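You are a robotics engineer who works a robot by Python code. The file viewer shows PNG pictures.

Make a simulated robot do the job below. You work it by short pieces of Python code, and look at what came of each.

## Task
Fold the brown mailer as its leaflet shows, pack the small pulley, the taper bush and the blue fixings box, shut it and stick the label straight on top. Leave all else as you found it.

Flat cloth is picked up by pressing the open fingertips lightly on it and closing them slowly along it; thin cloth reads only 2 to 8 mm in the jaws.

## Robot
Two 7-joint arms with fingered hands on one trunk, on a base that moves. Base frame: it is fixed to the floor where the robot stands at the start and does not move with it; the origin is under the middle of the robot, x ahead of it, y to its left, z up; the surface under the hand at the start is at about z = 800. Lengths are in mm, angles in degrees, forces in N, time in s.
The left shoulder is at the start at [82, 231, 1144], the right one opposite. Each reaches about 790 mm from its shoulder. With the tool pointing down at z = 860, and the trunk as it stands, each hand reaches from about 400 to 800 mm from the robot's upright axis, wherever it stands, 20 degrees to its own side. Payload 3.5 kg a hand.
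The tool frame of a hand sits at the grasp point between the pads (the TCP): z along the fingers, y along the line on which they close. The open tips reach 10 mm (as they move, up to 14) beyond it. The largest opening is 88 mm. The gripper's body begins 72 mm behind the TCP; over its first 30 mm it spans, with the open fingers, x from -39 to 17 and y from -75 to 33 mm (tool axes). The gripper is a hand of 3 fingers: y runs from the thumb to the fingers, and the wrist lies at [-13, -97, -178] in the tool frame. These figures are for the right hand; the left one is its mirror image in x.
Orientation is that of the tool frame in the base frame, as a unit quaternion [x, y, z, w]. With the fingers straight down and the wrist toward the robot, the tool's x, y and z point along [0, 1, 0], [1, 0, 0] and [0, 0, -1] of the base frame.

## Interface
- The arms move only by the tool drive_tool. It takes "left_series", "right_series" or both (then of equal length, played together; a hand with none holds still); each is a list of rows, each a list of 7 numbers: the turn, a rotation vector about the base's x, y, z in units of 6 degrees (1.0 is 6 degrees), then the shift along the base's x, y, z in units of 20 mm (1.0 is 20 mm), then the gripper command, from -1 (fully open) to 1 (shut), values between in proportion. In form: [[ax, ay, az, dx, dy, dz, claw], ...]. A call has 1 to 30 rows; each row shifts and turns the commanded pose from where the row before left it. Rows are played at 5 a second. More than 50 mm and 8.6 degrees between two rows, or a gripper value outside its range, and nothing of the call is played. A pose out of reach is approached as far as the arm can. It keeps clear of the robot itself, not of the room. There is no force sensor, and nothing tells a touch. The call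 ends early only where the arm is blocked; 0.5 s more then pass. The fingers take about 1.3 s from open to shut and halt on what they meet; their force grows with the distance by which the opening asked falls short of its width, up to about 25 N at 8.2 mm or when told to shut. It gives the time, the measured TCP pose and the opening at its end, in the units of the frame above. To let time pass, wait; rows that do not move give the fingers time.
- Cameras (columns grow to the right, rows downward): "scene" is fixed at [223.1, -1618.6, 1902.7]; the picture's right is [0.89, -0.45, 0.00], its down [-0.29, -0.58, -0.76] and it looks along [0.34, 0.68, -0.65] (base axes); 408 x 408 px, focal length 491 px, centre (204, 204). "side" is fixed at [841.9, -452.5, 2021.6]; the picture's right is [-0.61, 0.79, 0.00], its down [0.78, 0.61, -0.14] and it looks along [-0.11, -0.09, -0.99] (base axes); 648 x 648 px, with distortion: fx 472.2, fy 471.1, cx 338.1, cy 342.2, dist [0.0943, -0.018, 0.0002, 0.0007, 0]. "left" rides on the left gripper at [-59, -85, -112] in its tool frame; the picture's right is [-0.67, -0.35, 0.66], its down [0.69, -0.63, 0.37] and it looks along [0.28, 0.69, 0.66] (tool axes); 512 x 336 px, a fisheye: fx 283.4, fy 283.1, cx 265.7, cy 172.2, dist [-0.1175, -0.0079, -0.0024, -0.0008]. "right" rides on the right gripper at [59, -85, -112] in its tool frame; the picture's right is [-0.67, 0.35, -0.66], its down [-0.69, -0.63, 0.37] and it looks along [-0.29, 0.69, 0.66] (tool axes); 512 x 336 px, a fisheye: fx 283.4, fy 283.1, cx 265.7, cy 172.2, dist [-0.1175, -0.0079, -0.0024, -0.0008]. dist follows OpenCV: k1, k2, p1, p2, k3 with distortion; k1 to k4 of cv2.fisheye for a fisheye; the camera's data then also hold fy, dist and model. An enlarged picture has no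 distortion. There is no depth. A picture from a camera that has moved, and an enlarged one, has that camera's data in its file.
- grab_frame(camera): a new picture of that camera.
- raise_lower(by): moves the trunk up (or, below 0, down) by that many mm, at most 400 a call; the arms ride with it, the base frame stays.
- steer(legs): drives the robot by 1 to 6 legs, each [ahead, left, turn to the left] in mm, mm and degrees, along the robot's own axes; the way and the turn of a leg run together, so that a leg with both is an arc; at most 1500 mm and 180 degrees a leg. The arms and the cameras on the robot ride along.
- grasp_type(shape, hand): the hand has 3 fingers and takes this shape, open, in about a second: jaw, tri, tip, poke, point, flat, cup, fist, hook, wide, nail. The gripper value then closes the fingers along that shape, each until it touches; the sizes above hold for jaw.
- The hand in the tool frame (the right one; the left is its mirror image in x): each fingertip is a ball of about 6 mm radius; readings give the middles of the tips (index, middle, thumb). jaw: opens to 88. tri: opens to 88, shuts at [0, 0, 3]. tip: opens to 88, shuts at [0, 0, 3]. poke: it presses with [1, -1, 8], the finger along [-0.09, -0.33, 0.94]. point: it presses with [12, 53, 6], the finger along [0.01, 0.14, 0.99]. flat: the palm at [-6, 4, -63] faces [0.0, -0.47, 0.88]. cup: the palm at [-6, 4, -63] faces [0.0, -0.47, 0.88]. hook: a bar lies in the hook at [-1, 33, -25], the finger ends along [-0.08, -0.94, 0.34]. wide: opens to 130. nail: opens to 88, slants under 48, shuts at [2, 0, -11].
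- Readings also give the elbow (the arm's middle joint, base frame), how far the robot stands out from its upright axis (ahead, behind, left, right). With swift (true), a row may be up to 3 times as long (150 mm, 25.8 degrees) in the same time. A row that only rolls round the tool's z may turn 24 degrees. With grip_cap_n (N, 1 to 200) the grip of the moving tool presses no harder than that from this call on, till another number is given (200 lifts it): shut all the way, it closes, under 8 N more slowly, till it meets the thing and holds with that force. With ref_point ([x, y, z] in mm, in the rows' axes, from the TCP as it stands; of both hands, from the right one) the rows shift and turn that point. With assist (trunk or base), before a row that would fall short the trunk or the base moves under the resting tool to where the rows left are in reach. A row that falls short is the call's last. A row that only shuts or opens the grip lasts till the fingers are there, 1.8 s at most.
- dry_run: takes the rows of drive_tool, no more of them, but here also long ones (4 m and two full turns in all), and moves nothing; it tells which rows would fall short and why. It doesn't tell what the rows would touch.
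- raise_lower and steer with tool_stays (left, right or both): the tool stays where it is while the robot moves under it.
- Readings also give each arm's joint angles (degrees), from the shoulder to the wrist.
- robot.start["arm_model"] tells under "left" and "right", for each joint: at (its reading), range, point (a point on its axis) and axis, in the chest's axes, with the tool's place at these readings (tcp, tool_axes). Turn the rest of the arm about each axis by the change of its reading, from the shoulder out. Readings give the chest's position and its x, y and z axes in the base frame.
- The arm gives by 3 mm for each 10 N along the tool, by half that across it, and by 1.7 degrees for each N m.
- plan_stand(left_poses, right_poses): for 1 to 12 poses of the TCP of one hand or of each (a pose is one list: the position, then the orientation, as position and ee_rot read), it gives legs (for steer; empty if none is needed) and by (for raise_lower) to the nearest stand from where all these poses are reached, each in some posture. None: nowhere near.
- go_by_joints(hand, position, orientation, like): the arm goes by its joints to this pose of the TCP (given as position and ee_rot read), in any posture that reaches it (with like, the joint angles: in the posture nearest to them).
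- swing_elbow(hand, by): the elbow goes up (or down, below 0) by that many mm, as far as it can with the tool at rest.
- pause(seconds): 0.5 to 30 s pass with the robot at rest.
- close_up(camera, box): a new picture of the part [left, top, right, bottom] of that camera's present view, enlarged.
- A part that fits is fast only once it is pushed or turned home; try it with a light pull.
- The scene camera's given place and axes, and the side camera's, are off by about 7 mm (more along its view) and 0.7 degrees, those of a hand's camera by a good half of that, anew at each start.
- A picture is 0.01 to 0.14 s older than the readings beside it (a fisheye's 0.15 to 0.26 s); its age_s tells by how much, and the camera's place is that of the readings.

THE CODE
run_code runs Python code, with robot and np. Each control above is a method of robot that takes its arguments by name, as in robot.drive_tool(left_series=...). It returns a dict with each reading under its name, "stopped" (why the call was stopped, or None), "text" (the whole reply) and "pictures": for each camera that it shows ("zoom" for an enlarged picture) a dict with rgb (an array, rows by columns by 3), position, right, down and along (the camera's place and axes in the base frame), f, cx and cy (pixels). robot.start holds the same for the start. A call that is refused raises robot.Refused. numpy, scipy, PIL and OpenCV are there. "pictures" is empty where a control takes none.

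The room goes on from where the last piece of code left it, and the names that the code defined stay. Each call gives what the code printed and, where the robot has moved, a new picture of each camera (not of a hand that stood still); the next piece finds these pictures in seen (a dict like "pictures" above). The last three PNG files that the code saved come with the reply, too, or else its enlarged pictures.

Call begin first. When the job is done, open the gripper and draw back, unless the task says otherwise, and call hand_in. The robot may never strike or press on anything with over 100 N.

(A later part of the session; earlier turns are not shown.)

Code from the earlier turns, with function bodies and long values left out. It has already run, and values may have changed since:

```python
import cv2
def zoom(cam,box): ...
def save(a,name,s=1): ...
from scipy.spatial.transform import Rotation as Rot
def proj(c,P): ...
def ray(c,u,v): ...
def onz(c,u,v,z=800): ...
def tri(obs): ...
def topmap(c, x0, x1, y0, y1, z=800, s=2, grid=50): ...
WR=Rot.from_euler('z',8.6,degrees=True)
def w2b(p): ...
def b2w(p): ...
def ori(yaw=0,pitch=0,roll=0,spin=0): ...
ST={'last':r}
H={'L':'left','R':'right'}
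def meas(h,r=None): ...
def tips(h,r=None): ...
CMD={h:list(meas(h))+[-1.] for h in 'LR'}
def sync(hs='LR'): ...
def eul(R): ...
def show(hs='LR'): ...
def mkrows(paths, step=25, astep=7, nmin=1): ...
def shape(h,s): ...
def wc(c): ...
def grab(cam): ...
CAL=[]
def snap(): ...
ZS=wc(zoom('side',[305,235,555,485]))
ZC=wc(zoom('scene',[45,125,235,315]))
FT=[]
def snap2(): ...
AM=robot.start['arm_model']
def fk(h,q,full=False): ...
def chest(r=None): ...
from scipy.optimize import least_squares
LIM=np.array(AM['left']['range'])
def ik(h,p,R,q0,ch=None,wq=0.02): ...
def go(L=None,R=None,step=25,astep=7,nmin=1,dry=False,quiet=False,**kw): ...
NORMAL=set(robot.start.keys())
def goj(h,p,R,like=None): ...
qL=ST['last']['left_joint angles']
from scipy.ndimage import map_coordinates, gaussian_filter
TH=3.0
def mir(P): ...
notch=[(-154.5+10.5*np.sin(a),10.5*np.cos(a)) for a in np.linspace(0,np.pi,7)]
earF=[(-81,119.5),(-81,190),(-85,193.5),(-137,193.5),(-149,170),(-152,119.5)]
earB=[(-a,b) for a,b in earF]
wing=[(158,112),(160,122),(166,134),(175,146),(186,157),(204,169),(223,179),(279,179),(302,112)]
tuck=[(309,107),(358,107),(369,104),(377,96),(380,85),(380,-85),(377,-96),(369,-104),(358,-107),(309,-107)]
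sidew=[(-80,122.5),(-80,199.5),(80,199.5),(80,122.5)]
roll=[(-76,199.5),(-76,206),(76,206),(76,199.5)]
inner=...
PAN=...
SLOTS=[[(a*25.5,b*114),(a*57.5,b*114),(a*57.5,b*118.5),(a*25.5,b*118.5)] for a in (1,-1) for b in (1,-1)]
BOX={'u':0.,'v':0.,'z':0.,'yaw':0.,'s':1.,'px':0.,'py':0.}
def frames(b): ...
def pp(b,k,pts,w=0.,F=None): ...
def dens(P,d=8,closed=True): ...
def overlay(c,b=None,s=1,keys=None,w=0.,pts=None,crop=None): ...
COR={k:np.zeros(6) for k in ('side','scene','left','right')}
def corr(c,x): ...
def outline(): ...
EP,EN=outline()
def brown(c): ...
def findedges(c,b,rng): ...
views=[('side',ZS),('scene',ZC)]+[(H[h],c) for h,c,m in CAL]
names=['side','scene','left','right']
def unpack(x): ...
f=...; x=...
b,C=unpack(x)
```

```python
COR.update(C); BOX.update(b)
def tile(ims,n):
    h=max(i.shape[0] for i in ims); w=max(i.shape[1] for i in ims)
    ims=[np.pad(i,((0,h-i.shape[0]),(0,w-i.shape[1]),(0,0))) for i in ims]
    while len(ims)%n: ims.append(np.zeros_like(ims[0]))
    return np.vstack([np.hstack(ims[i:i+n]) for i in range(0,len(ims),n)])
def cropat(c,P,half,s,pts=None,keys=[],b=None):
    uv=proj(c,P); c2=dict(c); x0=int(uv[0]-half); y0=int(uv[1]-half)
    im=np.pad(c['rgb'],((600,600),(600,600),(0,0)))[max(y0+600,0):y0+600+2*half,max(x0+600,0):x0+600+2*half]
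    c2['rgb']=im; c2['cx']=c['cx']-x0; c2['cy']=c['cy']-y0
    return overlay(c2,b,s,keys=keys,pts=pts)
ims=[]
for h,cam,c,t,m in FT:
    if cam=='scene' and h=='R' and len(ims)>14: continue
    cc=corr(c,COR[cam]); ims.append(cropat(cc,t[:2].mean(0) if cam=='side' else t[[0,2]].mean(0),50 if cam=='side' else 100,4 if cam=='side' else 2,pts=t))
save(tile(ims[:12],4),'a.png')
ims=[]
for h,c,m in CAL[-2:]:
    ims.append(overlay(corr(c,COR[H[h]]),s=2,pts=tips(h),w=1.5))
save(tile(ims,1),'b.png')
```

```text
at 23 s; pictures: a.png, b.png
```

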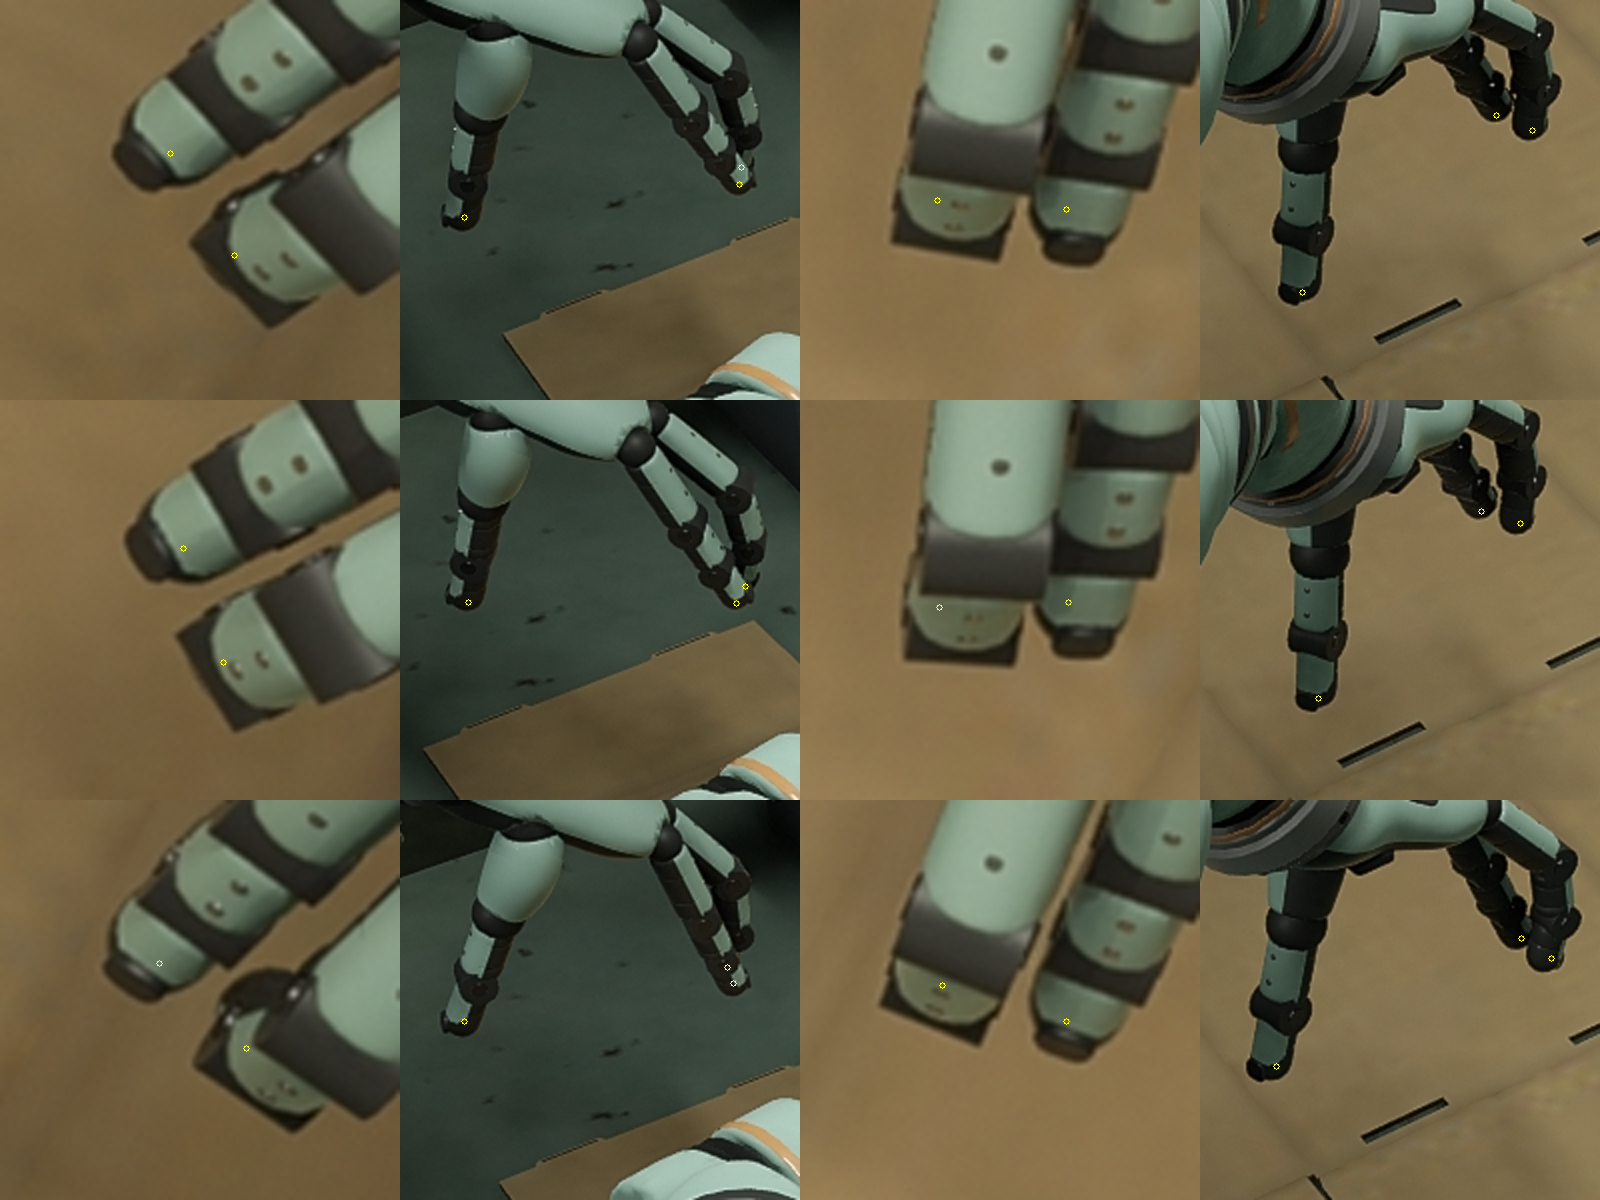

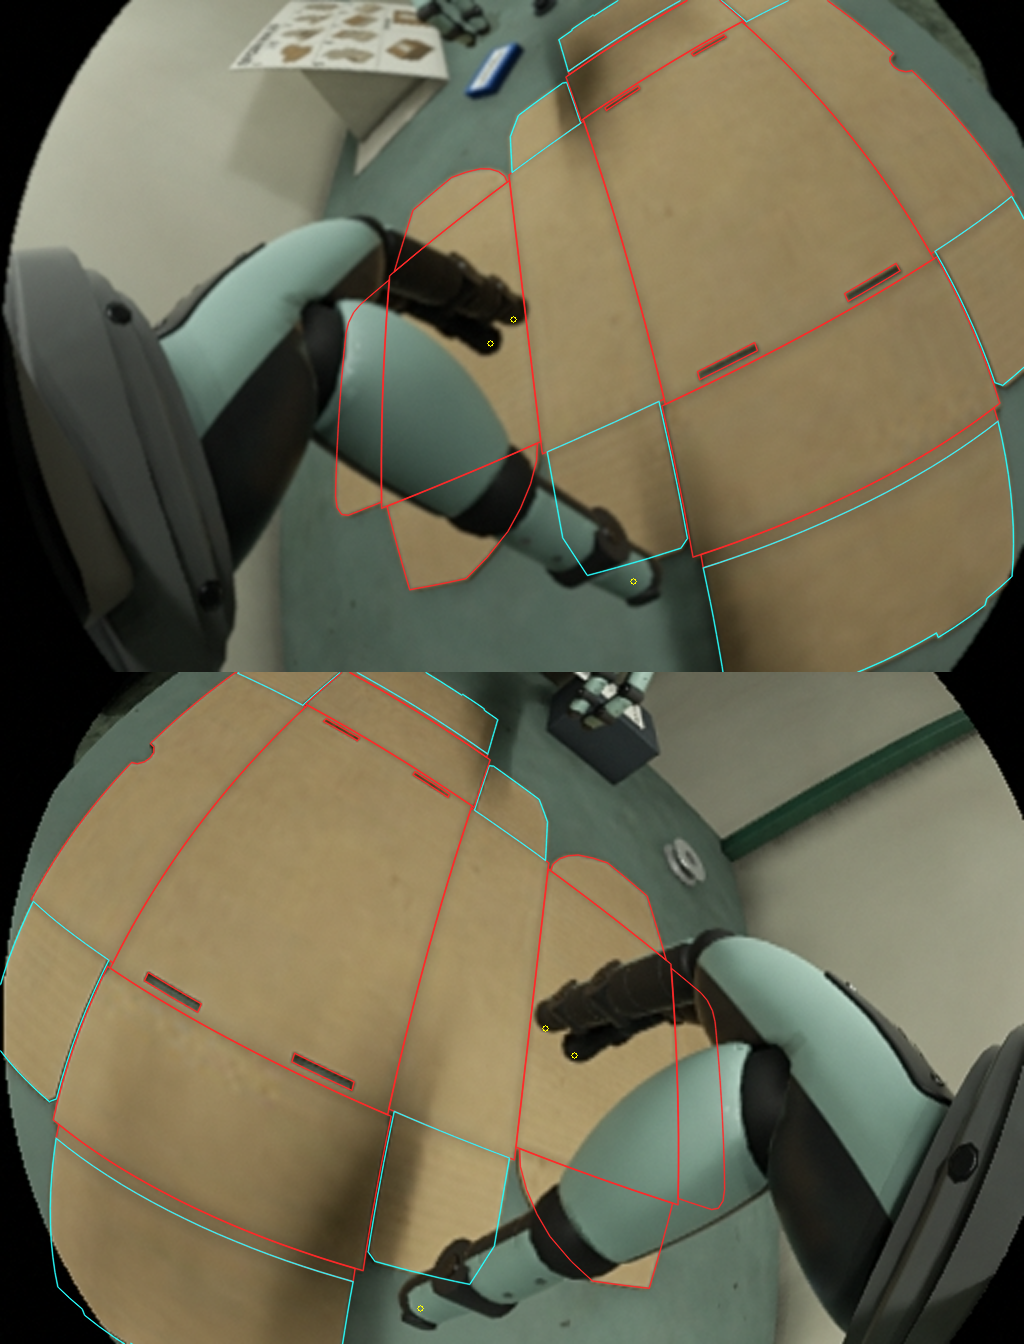

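```python
def cam(n): return corr(grab(n),COR[n])
def cz(n,P,half):
    c=cam(n); uv=proj(c,np.asarray(P,float)); Hh,Ww=c['rgb'].shape[:2]
    hx=half*(Ww/Hh)
    x0=np.clip(uv[0]-hx,0,Ww-2*hx); y0=np.clip(uv[1]-half,0,Hh-2*half)
    return corr(wc(zoom(n,[x0,y0,x0+2*hx,y0+2*half])),COR[n])
go(L=([0,170,120],ori(-70)),R=([-40,-200,80],ori(0)))
shape('R','nail')
ims=[]
for g in (-1,-0.1,0.3,0.7,1):
    go(R=(None,None,g),quiet=True); r=robot.pause(seconds=0.8); ST['last']=r
    print(g,r['right_width'],r['right_fingertips'])
    t=tips('R'); ims.append(overlay(cz('scene',t.mean(0)+[0,0,20],26),keys=[],pts=t))
ims.append(overlay(cz('right',t.mean(0),50),keys=[],pts=t))
save(tile(ims,3),'a.png')
```

```text
L p [  0.6 168.6 118.9] ypr [-70.    0.1  -0. ] err [ 0.6 -1.4 -1.1] aerr 0.1 w 87.6 jaw tips [[13.0, 121.5, 117.2], [25.7, 124.2, 115.4], [-16.4, 215.9, 117.7]] q [77, 66, -66, 94, 123, -62, -15]
R p [ -40.2 -200.4   79.4] ypr [-0.  -0.1  0.1] err [-0.2 -0.4 -0.6] aerr 0.1 w 87.5 jaw tips [[8.6, -195.2, 77.1], [9.9, -209.6, 76.7], [-90.2, -200.3, 78.0]] q [64, 68, -60, 122, 69, -88, 100]
-1 86.0 [[0.4, 47.9, 2.0], [-6.4, -3.0, -38.9], [0.1, -50.0, 1.5]]
-0.1 48.1 [[0.3, 29.5, -10.1], [-6.5, -3.1, -40.3], [0.5, -30.3, -10.9]]
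0.3 31.9 [[2.1, 21.7, -11.0], [-7.2, -2.6, -38.8], [1.4, -22.5, -12.3]]
0.7 12.5 [[2.0, 13.4, -10.6], [-6.7, -3.6, -39.8], [2.6, -13.5, -11.1]]
1 0.0 [[3.4, 1.9, -11.0], [-6.5, -3.8, -47.8], [1.6, -4.5, -10.9]]
at 37 s; pictures: scene, right, left, side, a.png
```

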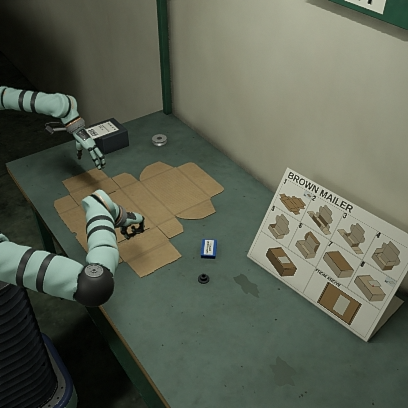

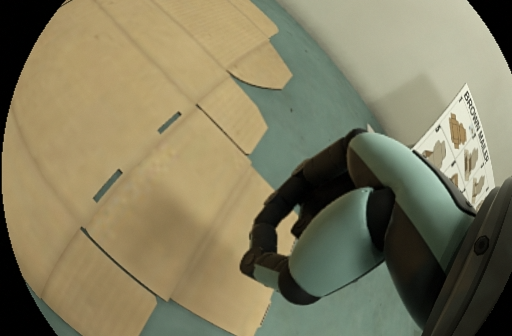

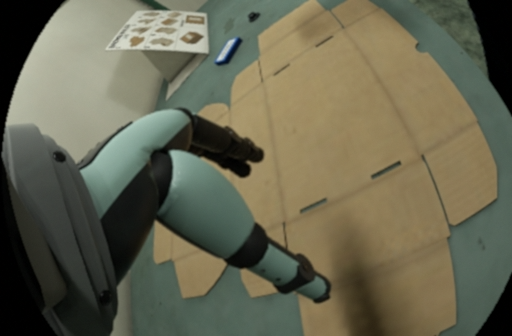

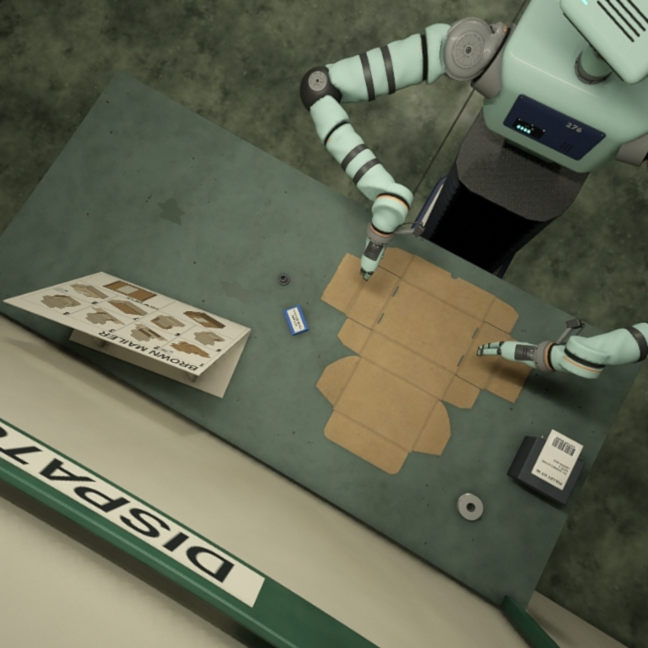

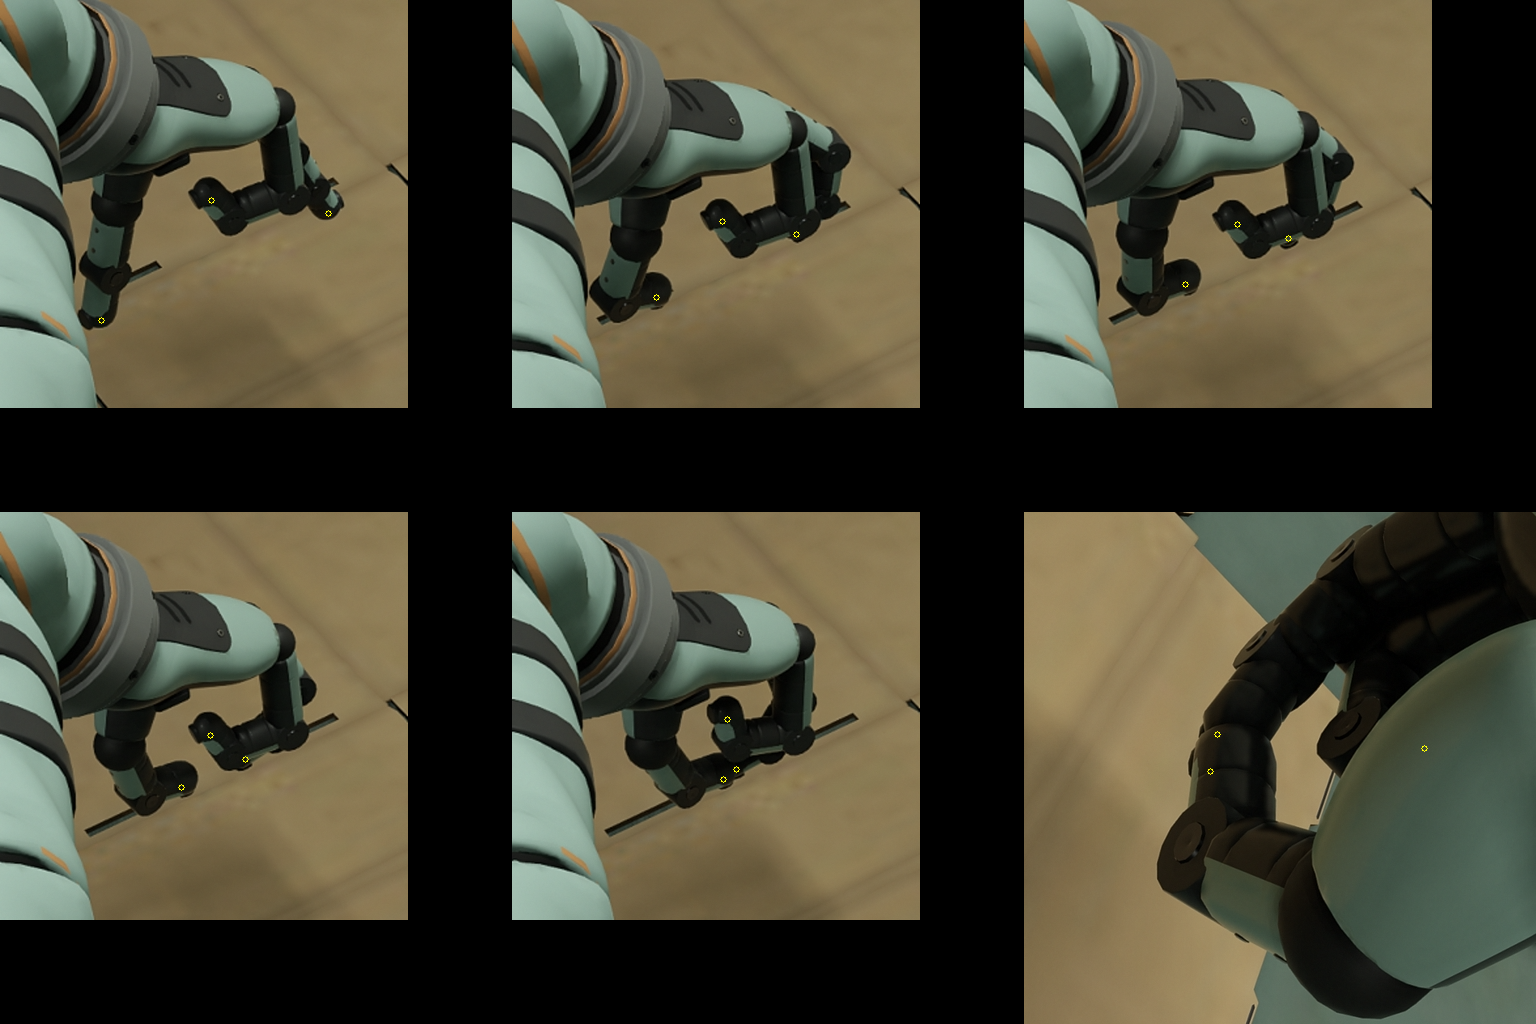

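```python
go(R=[([-20,-230,220],ori(0),-0.1),([20,-230,260],ori(-30,0,90))])
def toolview(h,n='side',half=38):
    p,R=meas(h); c=cz(n,p+R.apply([0,-10,-40]),half)
    s=4; ys=np.arange(-110,90,1/s); zs=np.arange(-140,30,1/s); Z,Y=np.meshgrid(zs,ys,indexing='ij')
    P=p+R.apply(np.c_[np.zeros(Y.size),Y.ravel(),Z.ravel()]); uv=proj(c,P).reshape(Y.shape+(2,)).astype(np.float32)
    im=cv2.remap(c['rgb'],uv[...,0],uv[...,1],cv2.INTER_CUBIC); im=(255*(im/255.)**0.6).astype(np.uint8); ov=im.copy()
    for y in range(-100,90,20): cv2.line(ov,((y+110)*s,0),((y+110)*s,im.shape[0]),(255,255,255),1); cv2.putText(im,str(y),((y+110)*s,12),0,.45,(255,255,0))
    for z in range(-120,30,20): cv2.line(ov,(0,(z+140)*s),(im.shape[1],(z+140)*s),(255,255,255),1); cv2.putText(im,str(z),(0,(z+140)*s),0,.45,(255,255,0))
    im=cv2.addWeighted(im,.75,ov,.25,0)
    for t in ST['last'][H[h]+'_fingertips']: cv2.circle(im,(int((t[1]+110)*s),int((t[2]+140)*s)),3,(255,0,0),1)
    return im
ims=[]
for g in (-0.1,-1):
    go(R=(None,None,g),quiet=True); ST['last']=robot.pause(seconds=0.6); ims.append(toolview('R'))
shape('R','jaw'); ST['last']=robot.pause(seconds=0.6); ims.append(toolview('R'))
go(R=(None,None,1),quiet=True); ST['last']=robot.pause(seconds=0.6); ims.append(toolview('R'))
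save(tile(ims,2),'a.png')
ims=[]
for s_ in ('poke','point','flat','wide'):
    shape('R',s_); ST['last']=robot.pause(seconds=0.6); ims.append(toolview('R')); print(s_,ST['last']['right_fingertips'])
save(tile(ims,2),'b.png',0.8)
```

```text
R p [  20.6 -230.2  260.3] ypr [-30.   -0.2  89.9] err [ 0.6 -0.2  0.3] aerr 0.2 w 49.0 nail tips [[41.5, -253.8, 260.6], [-1.8, -263.3, 253.6], [-10.2, -224.5, 260.4]] q [23, 58, -8, 120, 34, -29, 133]
poke [[1.5, 0.5, 2.6], [-7.6, -2.9, -39.4], [5.0, -2.3, -33.5]]
point [[10.8, 53.4, 0.1], [-7.9, -6.8, -48.9], [14.9, 25.8, -21.7]]
flat [[9.8, 79.2, -19.2], [-9.7, 89.1, -16.6], [33.5, 47.4, -39.2]]
wide [[5.7, 70.0, -12.4], [-9.9, 71.3, -11.1], [0.3, -70.8, -13.7]]
at 67 s; pictures: scene, right, side, a.png, b.png
```

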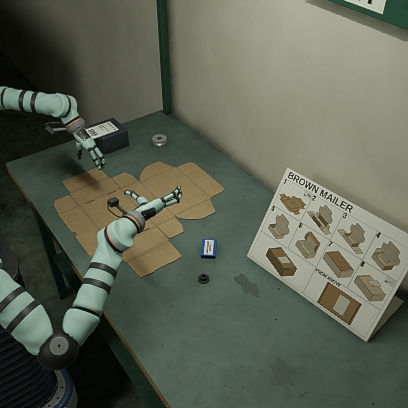

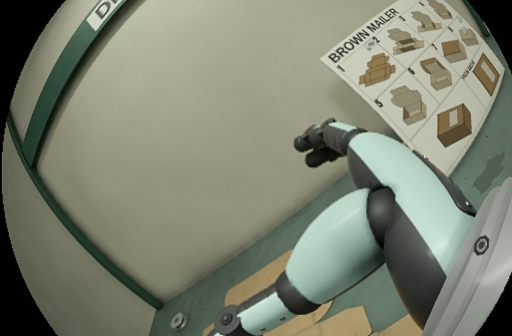

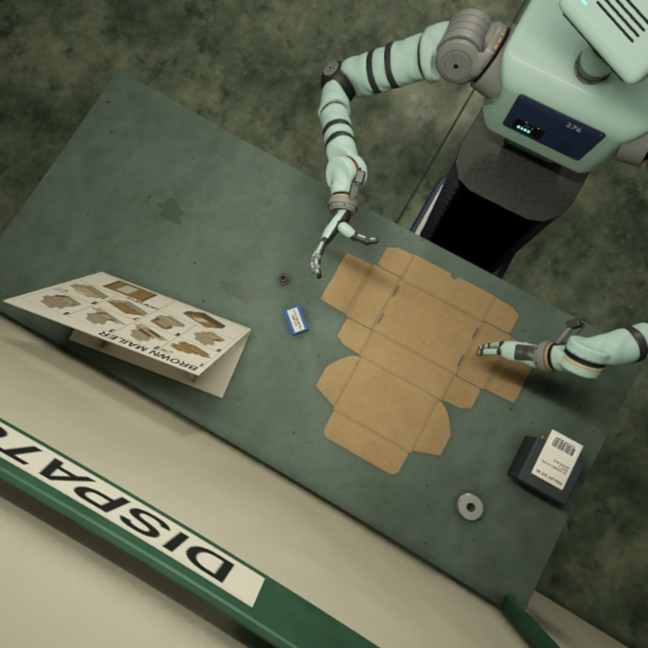

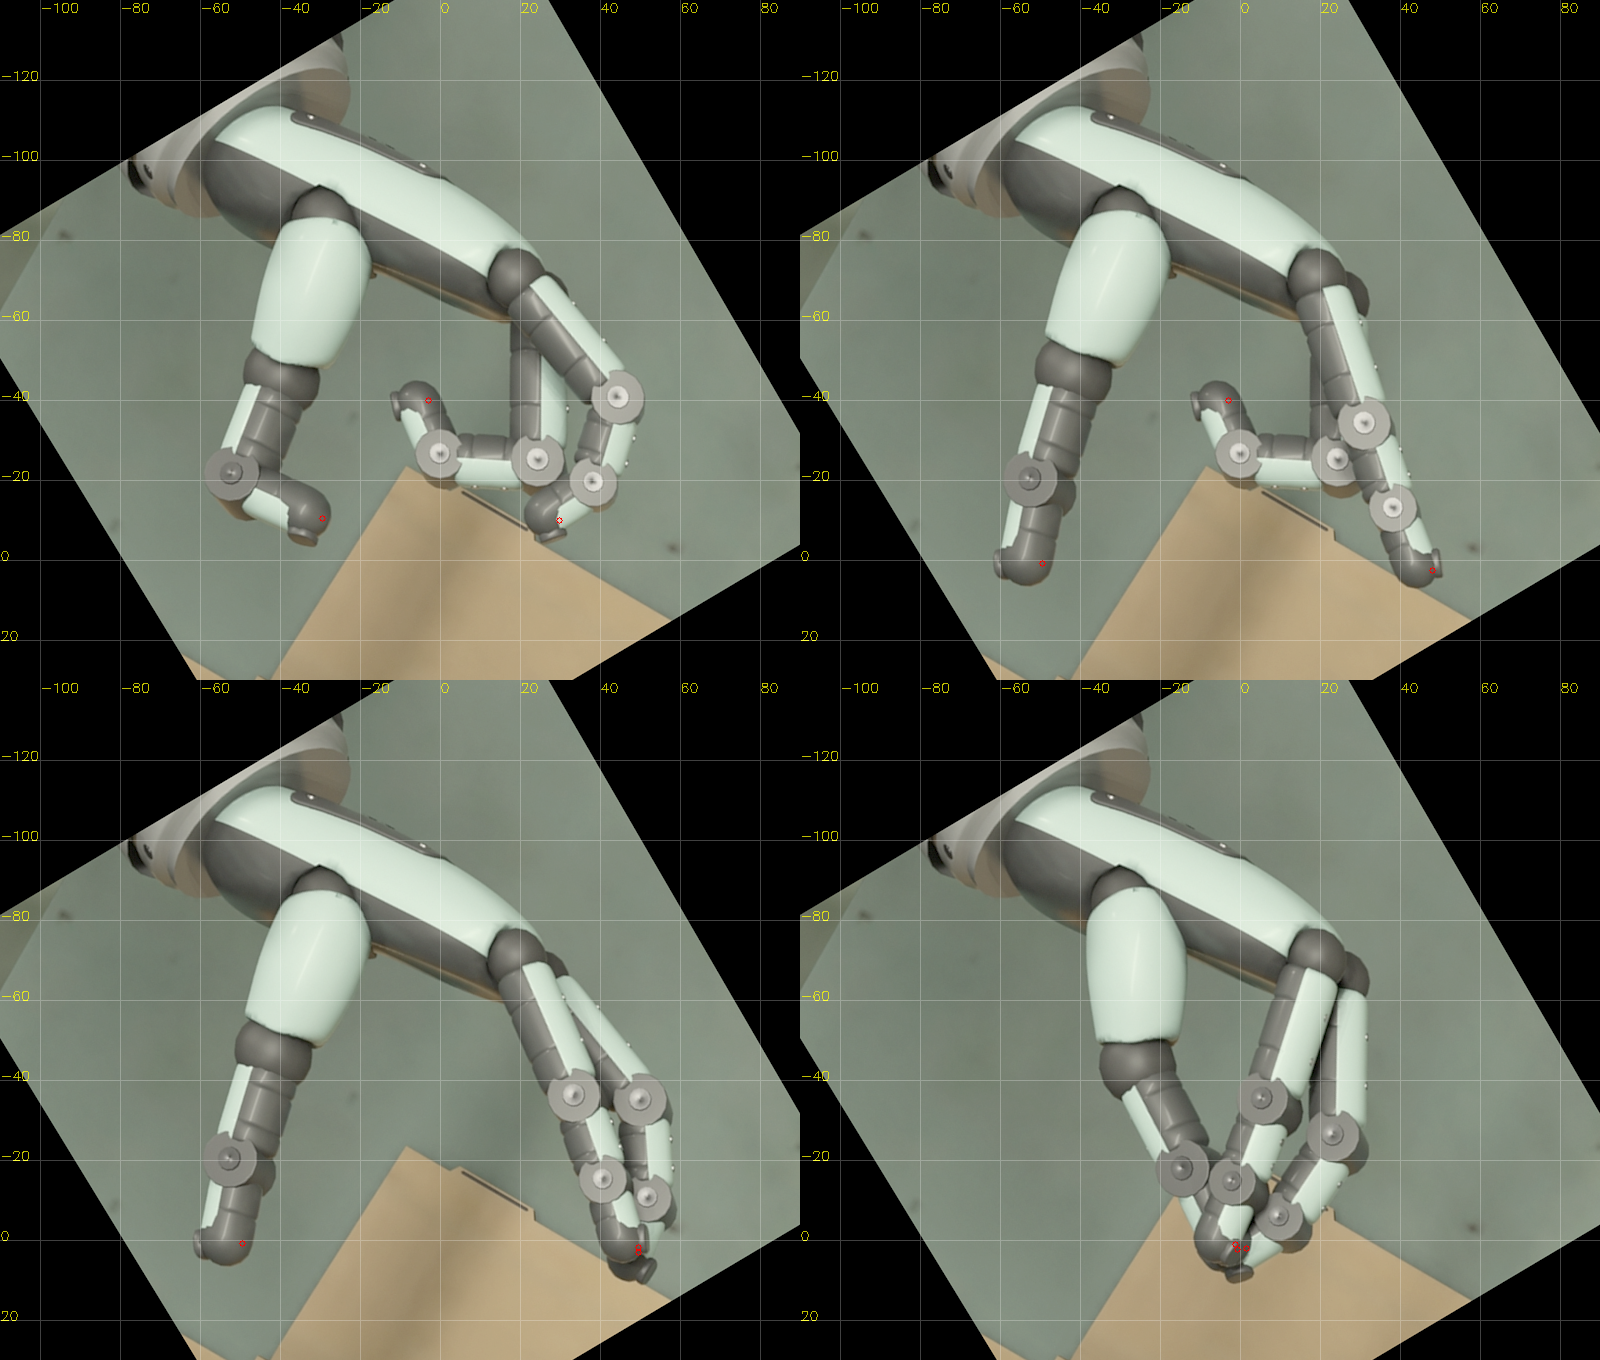

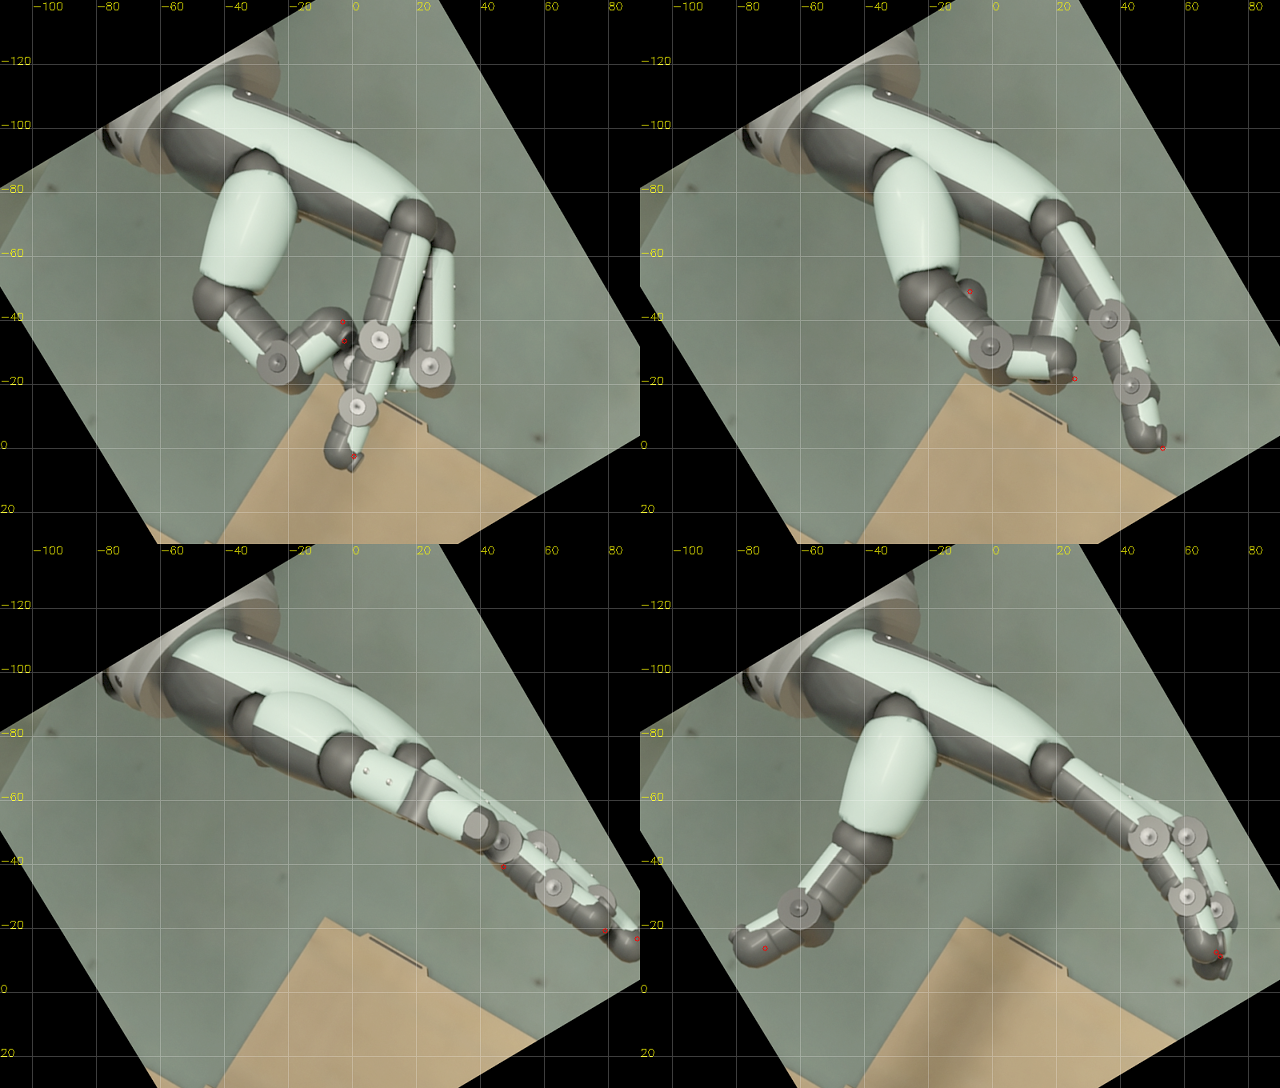

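```python
go(R=([-170,-160,120],ori(10)))
shape('R','nail'); go(R=(None,None,-0.1),quiet=True)
go(L=[([30,60,60],ori(-75)),([30,60,25],None)])
for z in (22,20,18,17,16,15,14,13,12,11,10):
    go(L=([30,60,z],),quiet=True); p,R=meas('L'); print(z,(p-CMD['L'][0]).round(2).tolist(),tips('L')[:,2].round(1),eul(R),ST['last']['left_fingertips'])
    if z<19 and (p[2]-z)-e0>1.3: break
    if z==20: e0=p[2]-z
```

```text
NOTE ['right hand out of reach, approached as far as the arm can: row 11 (row 11: joint 4 at its end (1 is at the shoulder); short by 5.0 mm and 2.0 degrees)']
STOPPED None
R p [-126.4 -176.5  153. ] ypr [ 1.7  5.8 20.7] err [ 43.6 -16.5  33. ] aerr 22.6 w 130.0 wide tips [[-58.2, -173.6, 173.6], [-55.8, -187.6, 167.0], [-198.0, -183.1, 158.7]] q [34, 71, -21, 145, 74, -85, 101]
Traceback (most recent call last):
  File "code18", line 2, in <module>
    go(R=([-170,-160,120],ori(10)))
    ~~^^^^^^^^^^^^^^^^^^^^^^^^^^^^^
  File "code12", line 26, in go
    print('STOPPED',r['stopped']); show(''.join(rows)); sync(''.join(rows)); raise RuntimeError('stopped')
                                                                             ^^^^^^^^^^^^^^^^^^^^^^^^^^^^^
RuntimeError: stopped
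at 69 s; pictures: scene, right, side
```

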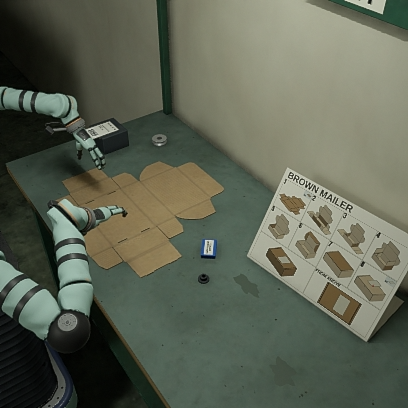

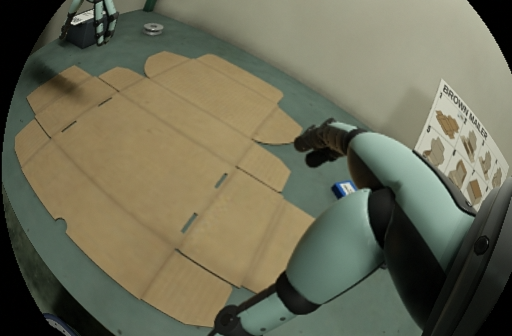

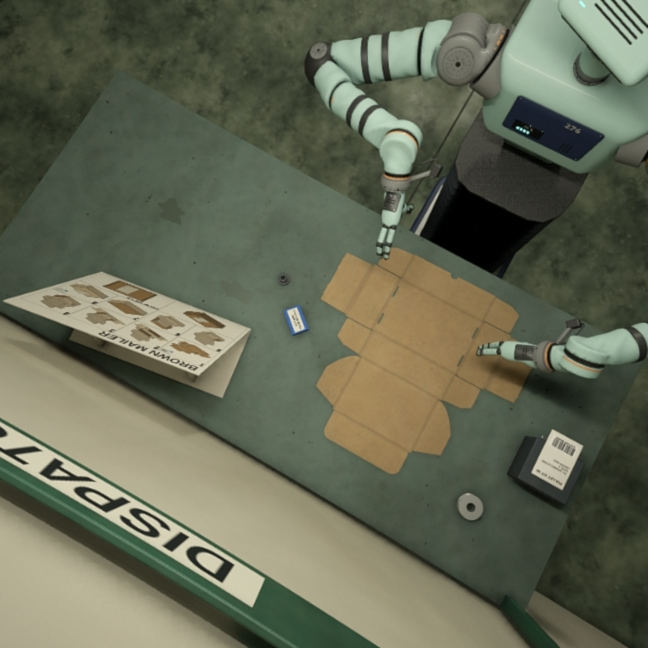

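```python
def steer(legs,**kw):
    r=robot.steer(legs=[[float(x) for x in l] for l in legs],**kw); ST['last']=r; sync()
    x,y,hd=r['robot x, y, heading']; print('robot at',b2w([x,y,0])[:2],hd-8.6,r['stopped'],[k+str(r[k]) for k in r if k not in NORMAL and 'allow a turn' not in k])
steer([[-60,0,0]])
go(R=([-170,-160,120],ori(10)))
shape('R','nail'); go(R=(None,None,-0.1),quiet=True)
go(L=[([30,60,60],ori(-70)),([30,60,25],None)])
for z in (22,20,18,17,16,15,14,13,12,11,10):
    go(L=([30,60,z],),quiet=True); p,R=meas('L'); print(z,(p-CMD['L'][0]).round(2).tolist(),tips('L')[:,2].round(1),eul(R),ST['last']['left_fingertips'])
    if z<19 and (p[2]-z)-e0>1.3: break
    if z==20: e0=p[2]-z
```

```text
robot at [-600.5    2.7] -0.1999999999999993 None []
R p [-169.1 -160.7  120.4] ypr [10.1  0.2  0.1] err [ 0.9 -0.7  0.4] aerr 0.3 w 130.0 wide tips [[-101.3, -142.9, 133.0], [-97.2, -158.0, 131.7], [-238.9, -172.9, 133.9]] q [54, 62, -42, 138, 80, -108, 101]
L p [30.2 61.6 25.7] ypr [-70.    0.1  -0. ] err [0.2 1.6 0.7] aerr 0.1 w 87.6 jaw tips [[42.6, 14.5, 24.0], [55.3, 17.2, 22.2], [13.2, 108.9, 24.5]] q [79, 33, -66, 56, 118, -61, -26]
22 [-1.38, 1.51, 2.0] [22.3 20.5 22.8] [-70.    0.1  -0. ] [[-4.5, 48.5, 1.8], [8.4, 50.3, 3.6], [0.2, -50.3, 1.1]]
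20 [-0.49, 1.38, 0.4] [18.7 16.9 19.2] [-70.    0.1  -0. ] [[-4.5, 48.5, 1.8], [8.4, 50.3, 3.6], [0.2, -50.3, 1.1]]
18 [-1.06, 2.27, 0.4] [16.7 14.9 17.2] [-70.    0.1  -0. ] [[-4.5, 48.5, 1.8], [8.4, 50.3, 3.6], [0.2, -50.3, 1.1]]
17 [0.08, 1.8, 1.0] [16.3 14.5 16.8] [-70.    0.1  -0. ] [[-4.5, 48.5, 1.8], [8.4, 50.3, 3.6], [0.2, -50.3, 1.1]]
16 [-1.06, 0.96, 1.2] [15.5 13.7 16. ] [-70.    0.1  -0. ] [[-4.5, 48.5, 1.8], [8.4, 50.3, 3.6], [0.2, -50.3, 1.1]]
15 [-0.28, 0.74, -0.3] [13.  11.2 13.5] [-70.    0.1  -0. ] [[-4.5, 48.5, 1.8], [8.4, 50.3, 3.6], [0.2, -50.3, 1.1]]
14 [0.3, 0.55, 1.6] [13.9 12.1 14.4] [-70.    0.1  -0. ] [[-4.5, 48.5, 1.8], [8.4, 50.3, 3.6], [0.2, -50.3, 1.1]]
13 [-0.5, 1.99, 1.5] [12.8 11.  13.3] [-70.    0.1  -0. ] [[-4.5, 48.5, 1.8], [8.4, 50.3, 3.6], [0.2, -50.3, 1.1]]
12 [0.57, 1.02, 1.2] [11.5  9.7 12. ] [-70.    0.1  -0. ] [[-4.5, 48.5, 1.8], [8.4, 50.3, 3.6], [0.2, -50.3, 1.1]]
11 [-1.33, 1.2, 1.5] [10.8  9.  11.3] [-69.9   0.1  -0. ] [[-4.5, 48.5, 1.8], [8.4, 50.3, 3.6], [0.2, -50.3, 1.1]]
10 [-0.93, 1.14, 2.2] [10.6  8.7 10.9] [-69.9   0.2  -0.2] [[-4.5, 48.5, 1.8], [8.4, 50.3, 3.6], [0.2, -50.3, 1.1]]
at 83 s; pictures: scene, right, left, side
```

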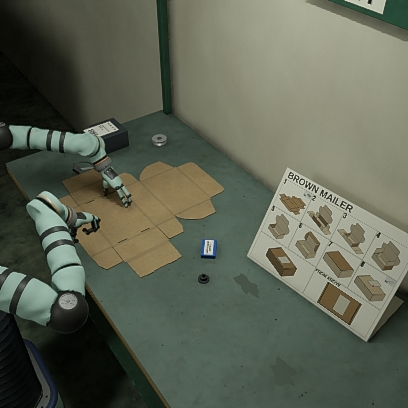

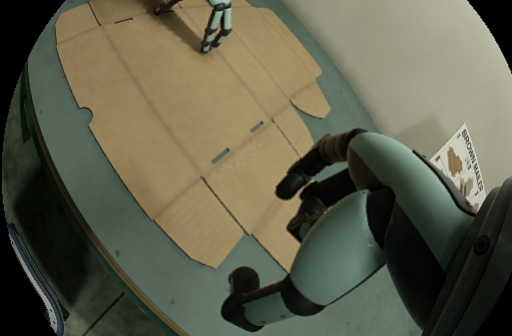

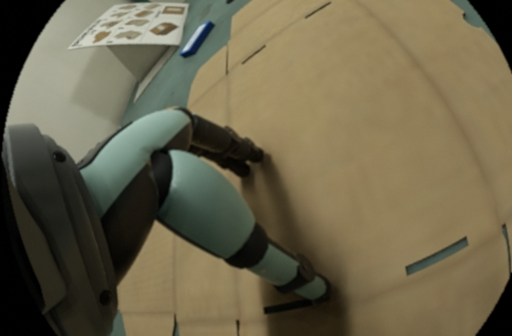

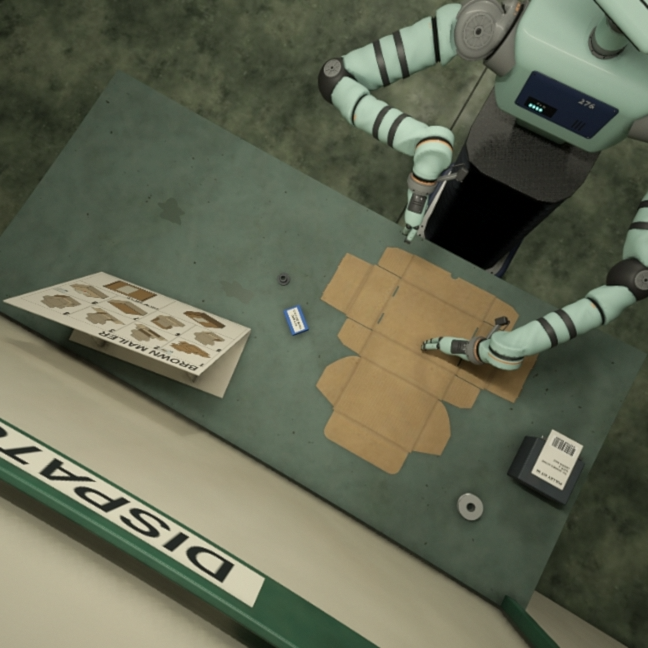

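```python
for z in (9,8,7,6):
    go(L=([30,60,z],),quiet=True); p,R=meas('L'); print(z,(p-CMD['L'][0]).round(2).tolist(),tips('L')[:,2].round(1),eul(R),ST['last']['left_fingertips'])
ST['last']=robot.pause(seconds=0.5)
for h in 'LR': CAL.append((h,grab(H[h]),meas(h)))
views=[('side',ZS),('scene',ZC)]+[(H[h],c) for h,c,m in CAL]
for zfix in (None,0.):
  for rng in (8,4):
    b,C=unpack(x); obs=[findedges(corr(c,C[n]),b,rng*(1.5 if n=='scene' else 1)) for n,c in views]
    def f2(x): return np.r_[f(x),0 if zfix is None else (x[2]-zfix)*300]
    s=least_squares(f2,x,loss='soft_l1',x_scale='jac'); x=s.x
  b,C=unpack(x); print(s.cost,x[:5].round(4).tolist()); print({k:v.round(2).tolist() for k,v in C.items()})
c=cz('right',tips('L').mean(0),40); save(overlay(c,s=2,pts=tips('L'),keys=[]),'a.png')
```

```text
9 [-0.08, 0.1, 2.5] [10.   8.2 10.1] [-70.    0.4   0. ] [[-4.5, 48.5, 1.8], [8.4, 50.3, 3.6], [0.2, -50.3, 1.1]]
8 [0.21, -0.04, 3.1] [9.9 8.1 9.4] [-69.9   0.7   0.1] [[-4.5, 48.5, 1.8], [8.4, 50.3, 3.6], [0.2, -50.3, 1.1]]
7 [0.09, -0.13, 4.0] [9.9 8.9 9.1] [-69.9   0.9   0.2] [[-4.5, 48.5, 1.8], [9.4, 50.0, 2.9], [0.2, -50.3, 1.1]]
6 [0.52, 0.01, 4.9] [9.9 9.2 8.9] [-69.9   1.    0.2] [[-4.5, 48.5, 1.8], [9.0, 50.3, 2.6], [0.2, -50.3, 1.1]]
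35.953848137660984 [-5.6727, -3.4677, 6.0751, 0.3291, 1.0014]
{'side': [0.07, -0.04, -0.19, 0.0, -5.5, -7.88], 'scene': [-0.15, 0.29, 0.13, 2.49, -1.43, -3.44], 'left': [-0.21, 0.11, -0.07, -3.32, 3.91, -6.9], 'right': [0.05, 0.32, -0.29, 2.82, -7.48, 1.21]}
39.311308014034765 [-5.8771, -3.579, 0.0, 0.3309, 1.0015]
{'side': [0.06, -0.06, -0.19, 0.3, -5.15, -2.03], 'scene': [-0.21, 0.3, 0.13, 2.27, 1.37, -0.67], 'left': [-0.23, 0.14, -0.06, 0.52, 5.84, -3.03], 'right': [0.03, 0.33, -0.32, -1.2, -5.33, 5.04]}
at 86 s; pictures: scene, side, a.png
```

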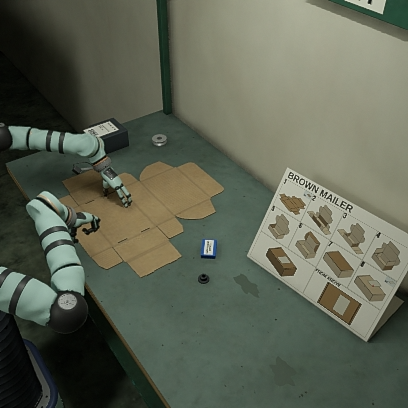

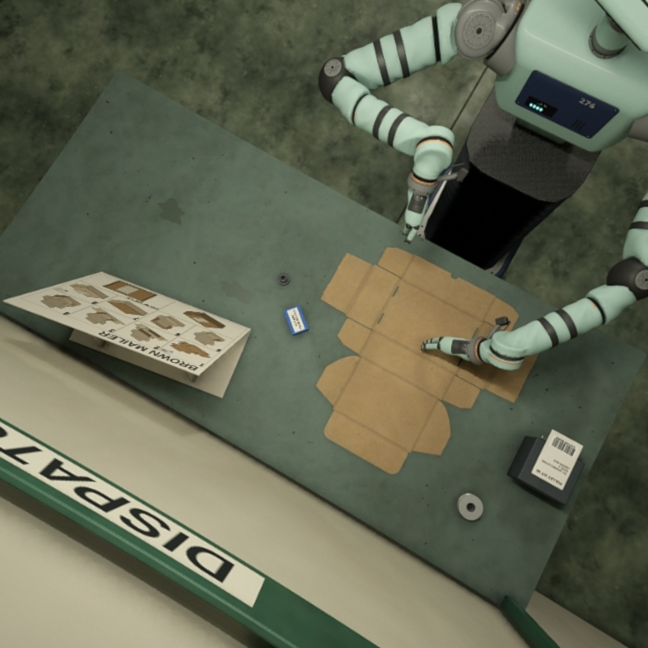

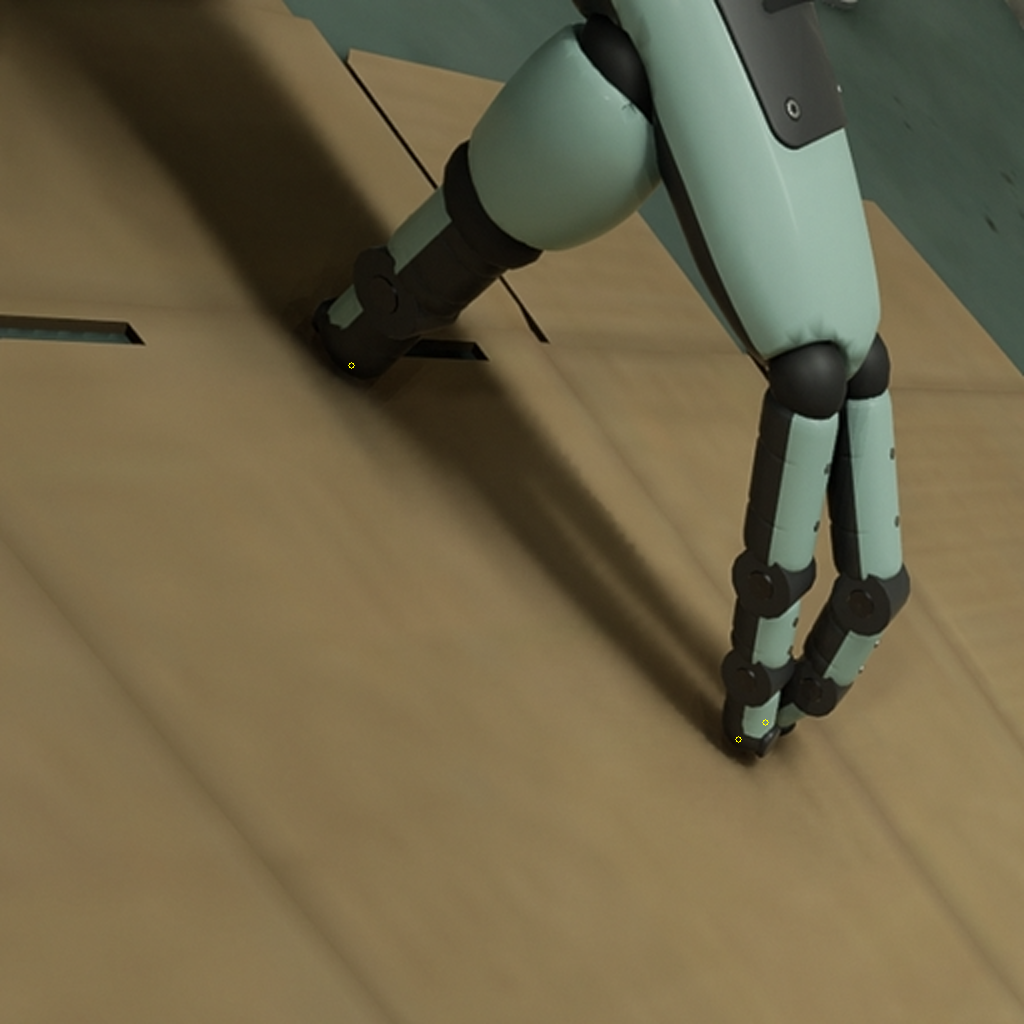

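```python
COR.update(C); BOX.update(b)
def at(P,R,pt): return (np.asarray(P,float)-R.apply(pt),R)
def tipc(h,i): return np.array(ST['last'][H[h]+'_fingertips'][i])
def descend(h,dz=1.,nmax=14,thr=0.35,d=(0,0,-1)):
    R_0=meas(h)[1]; f0=np.array(ST['last'][H[h]+'_fingertips']); log=[]
    for i in range(nmax):
        go(**{h:(CMD[h][0]+dz*np.array(d,float),)},quiet=True); p,R=meas(h)
        a=np.degrees((R*R_0.inv()).magnitude()); df=np.abs(np.array(ST['last'][H[h]+'_fingertips'])-f0).max()
        log.append((round(float(tips(h)[:,2].min()),1),round(float(p[2]-CMD[h][0][2]),1),round(float(a),2),round(float(df),1)))
        if a>thr or df>1.5: break
    print('descend (tipz,err,ang,dfing)',log); show(h)
TN=tipc('R',2); print(TN)
o=ori(15,10)
go(R=[at([-182,-70,50],o,TN),at([-182,-70,14],o,TN)])
descend('R')
c=cz('right',tips('R')[2],45); save(overlay(c,s=1,pts=tips('R'),w=1.5,keys=['F']),'a.png')
```

```text
[  0.7 -30.8 -10.4]
R p [-151.1  -64.5    8.8] ypr [14.9  9.9 -0.1] err [-0.4 -2.2 -0.3] aerr 0.1 w 48.8 nail tips [[-124.1, -55.8, 24.2], [-159.4, -73.6, 47.4], [-182.4, -72.1, 13.7]] q [47, 41, -59, 124, 39, -96, 95]
descend (tipz,err,ang,dfing) [(12.5, -0.5, 0.0, 0.0), (10.4, -1.6, 0.0, 0.0), (10.3, -0.7, 0.0, 0.0), (11.4, 1.4, 0.0, 0.0), (9.5, 0.5, 0.0, 0.0), (9.3, 1.3, 0.0, 0.0), (7.5, 0.5, 0.0, 0.0), (6.1, 0.1, 0.0, 0.0), (6.3, 1.2, 0.16, 0.0), (6.2, 2.1, 0.16, 0.0), (6.2, 3.0, 0.26, 0.0), (6.8, 3.8, 0.26, 2.1)]
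R p [-151.5  -61.8    0.9] ypr [14.9  9.7  0.1] err [-0.7  0.5  3.8] aerr 0.3 w 48.0 nail tips [[-124.4, -53.1, 16.2], [-159.5, -71.0, 39.5], [-182.3, -71.5, 6.8]] q [46, 40, -60, 123, 38, -94, 95]
at 94 s; pictures: scene, right, side, a.png
```

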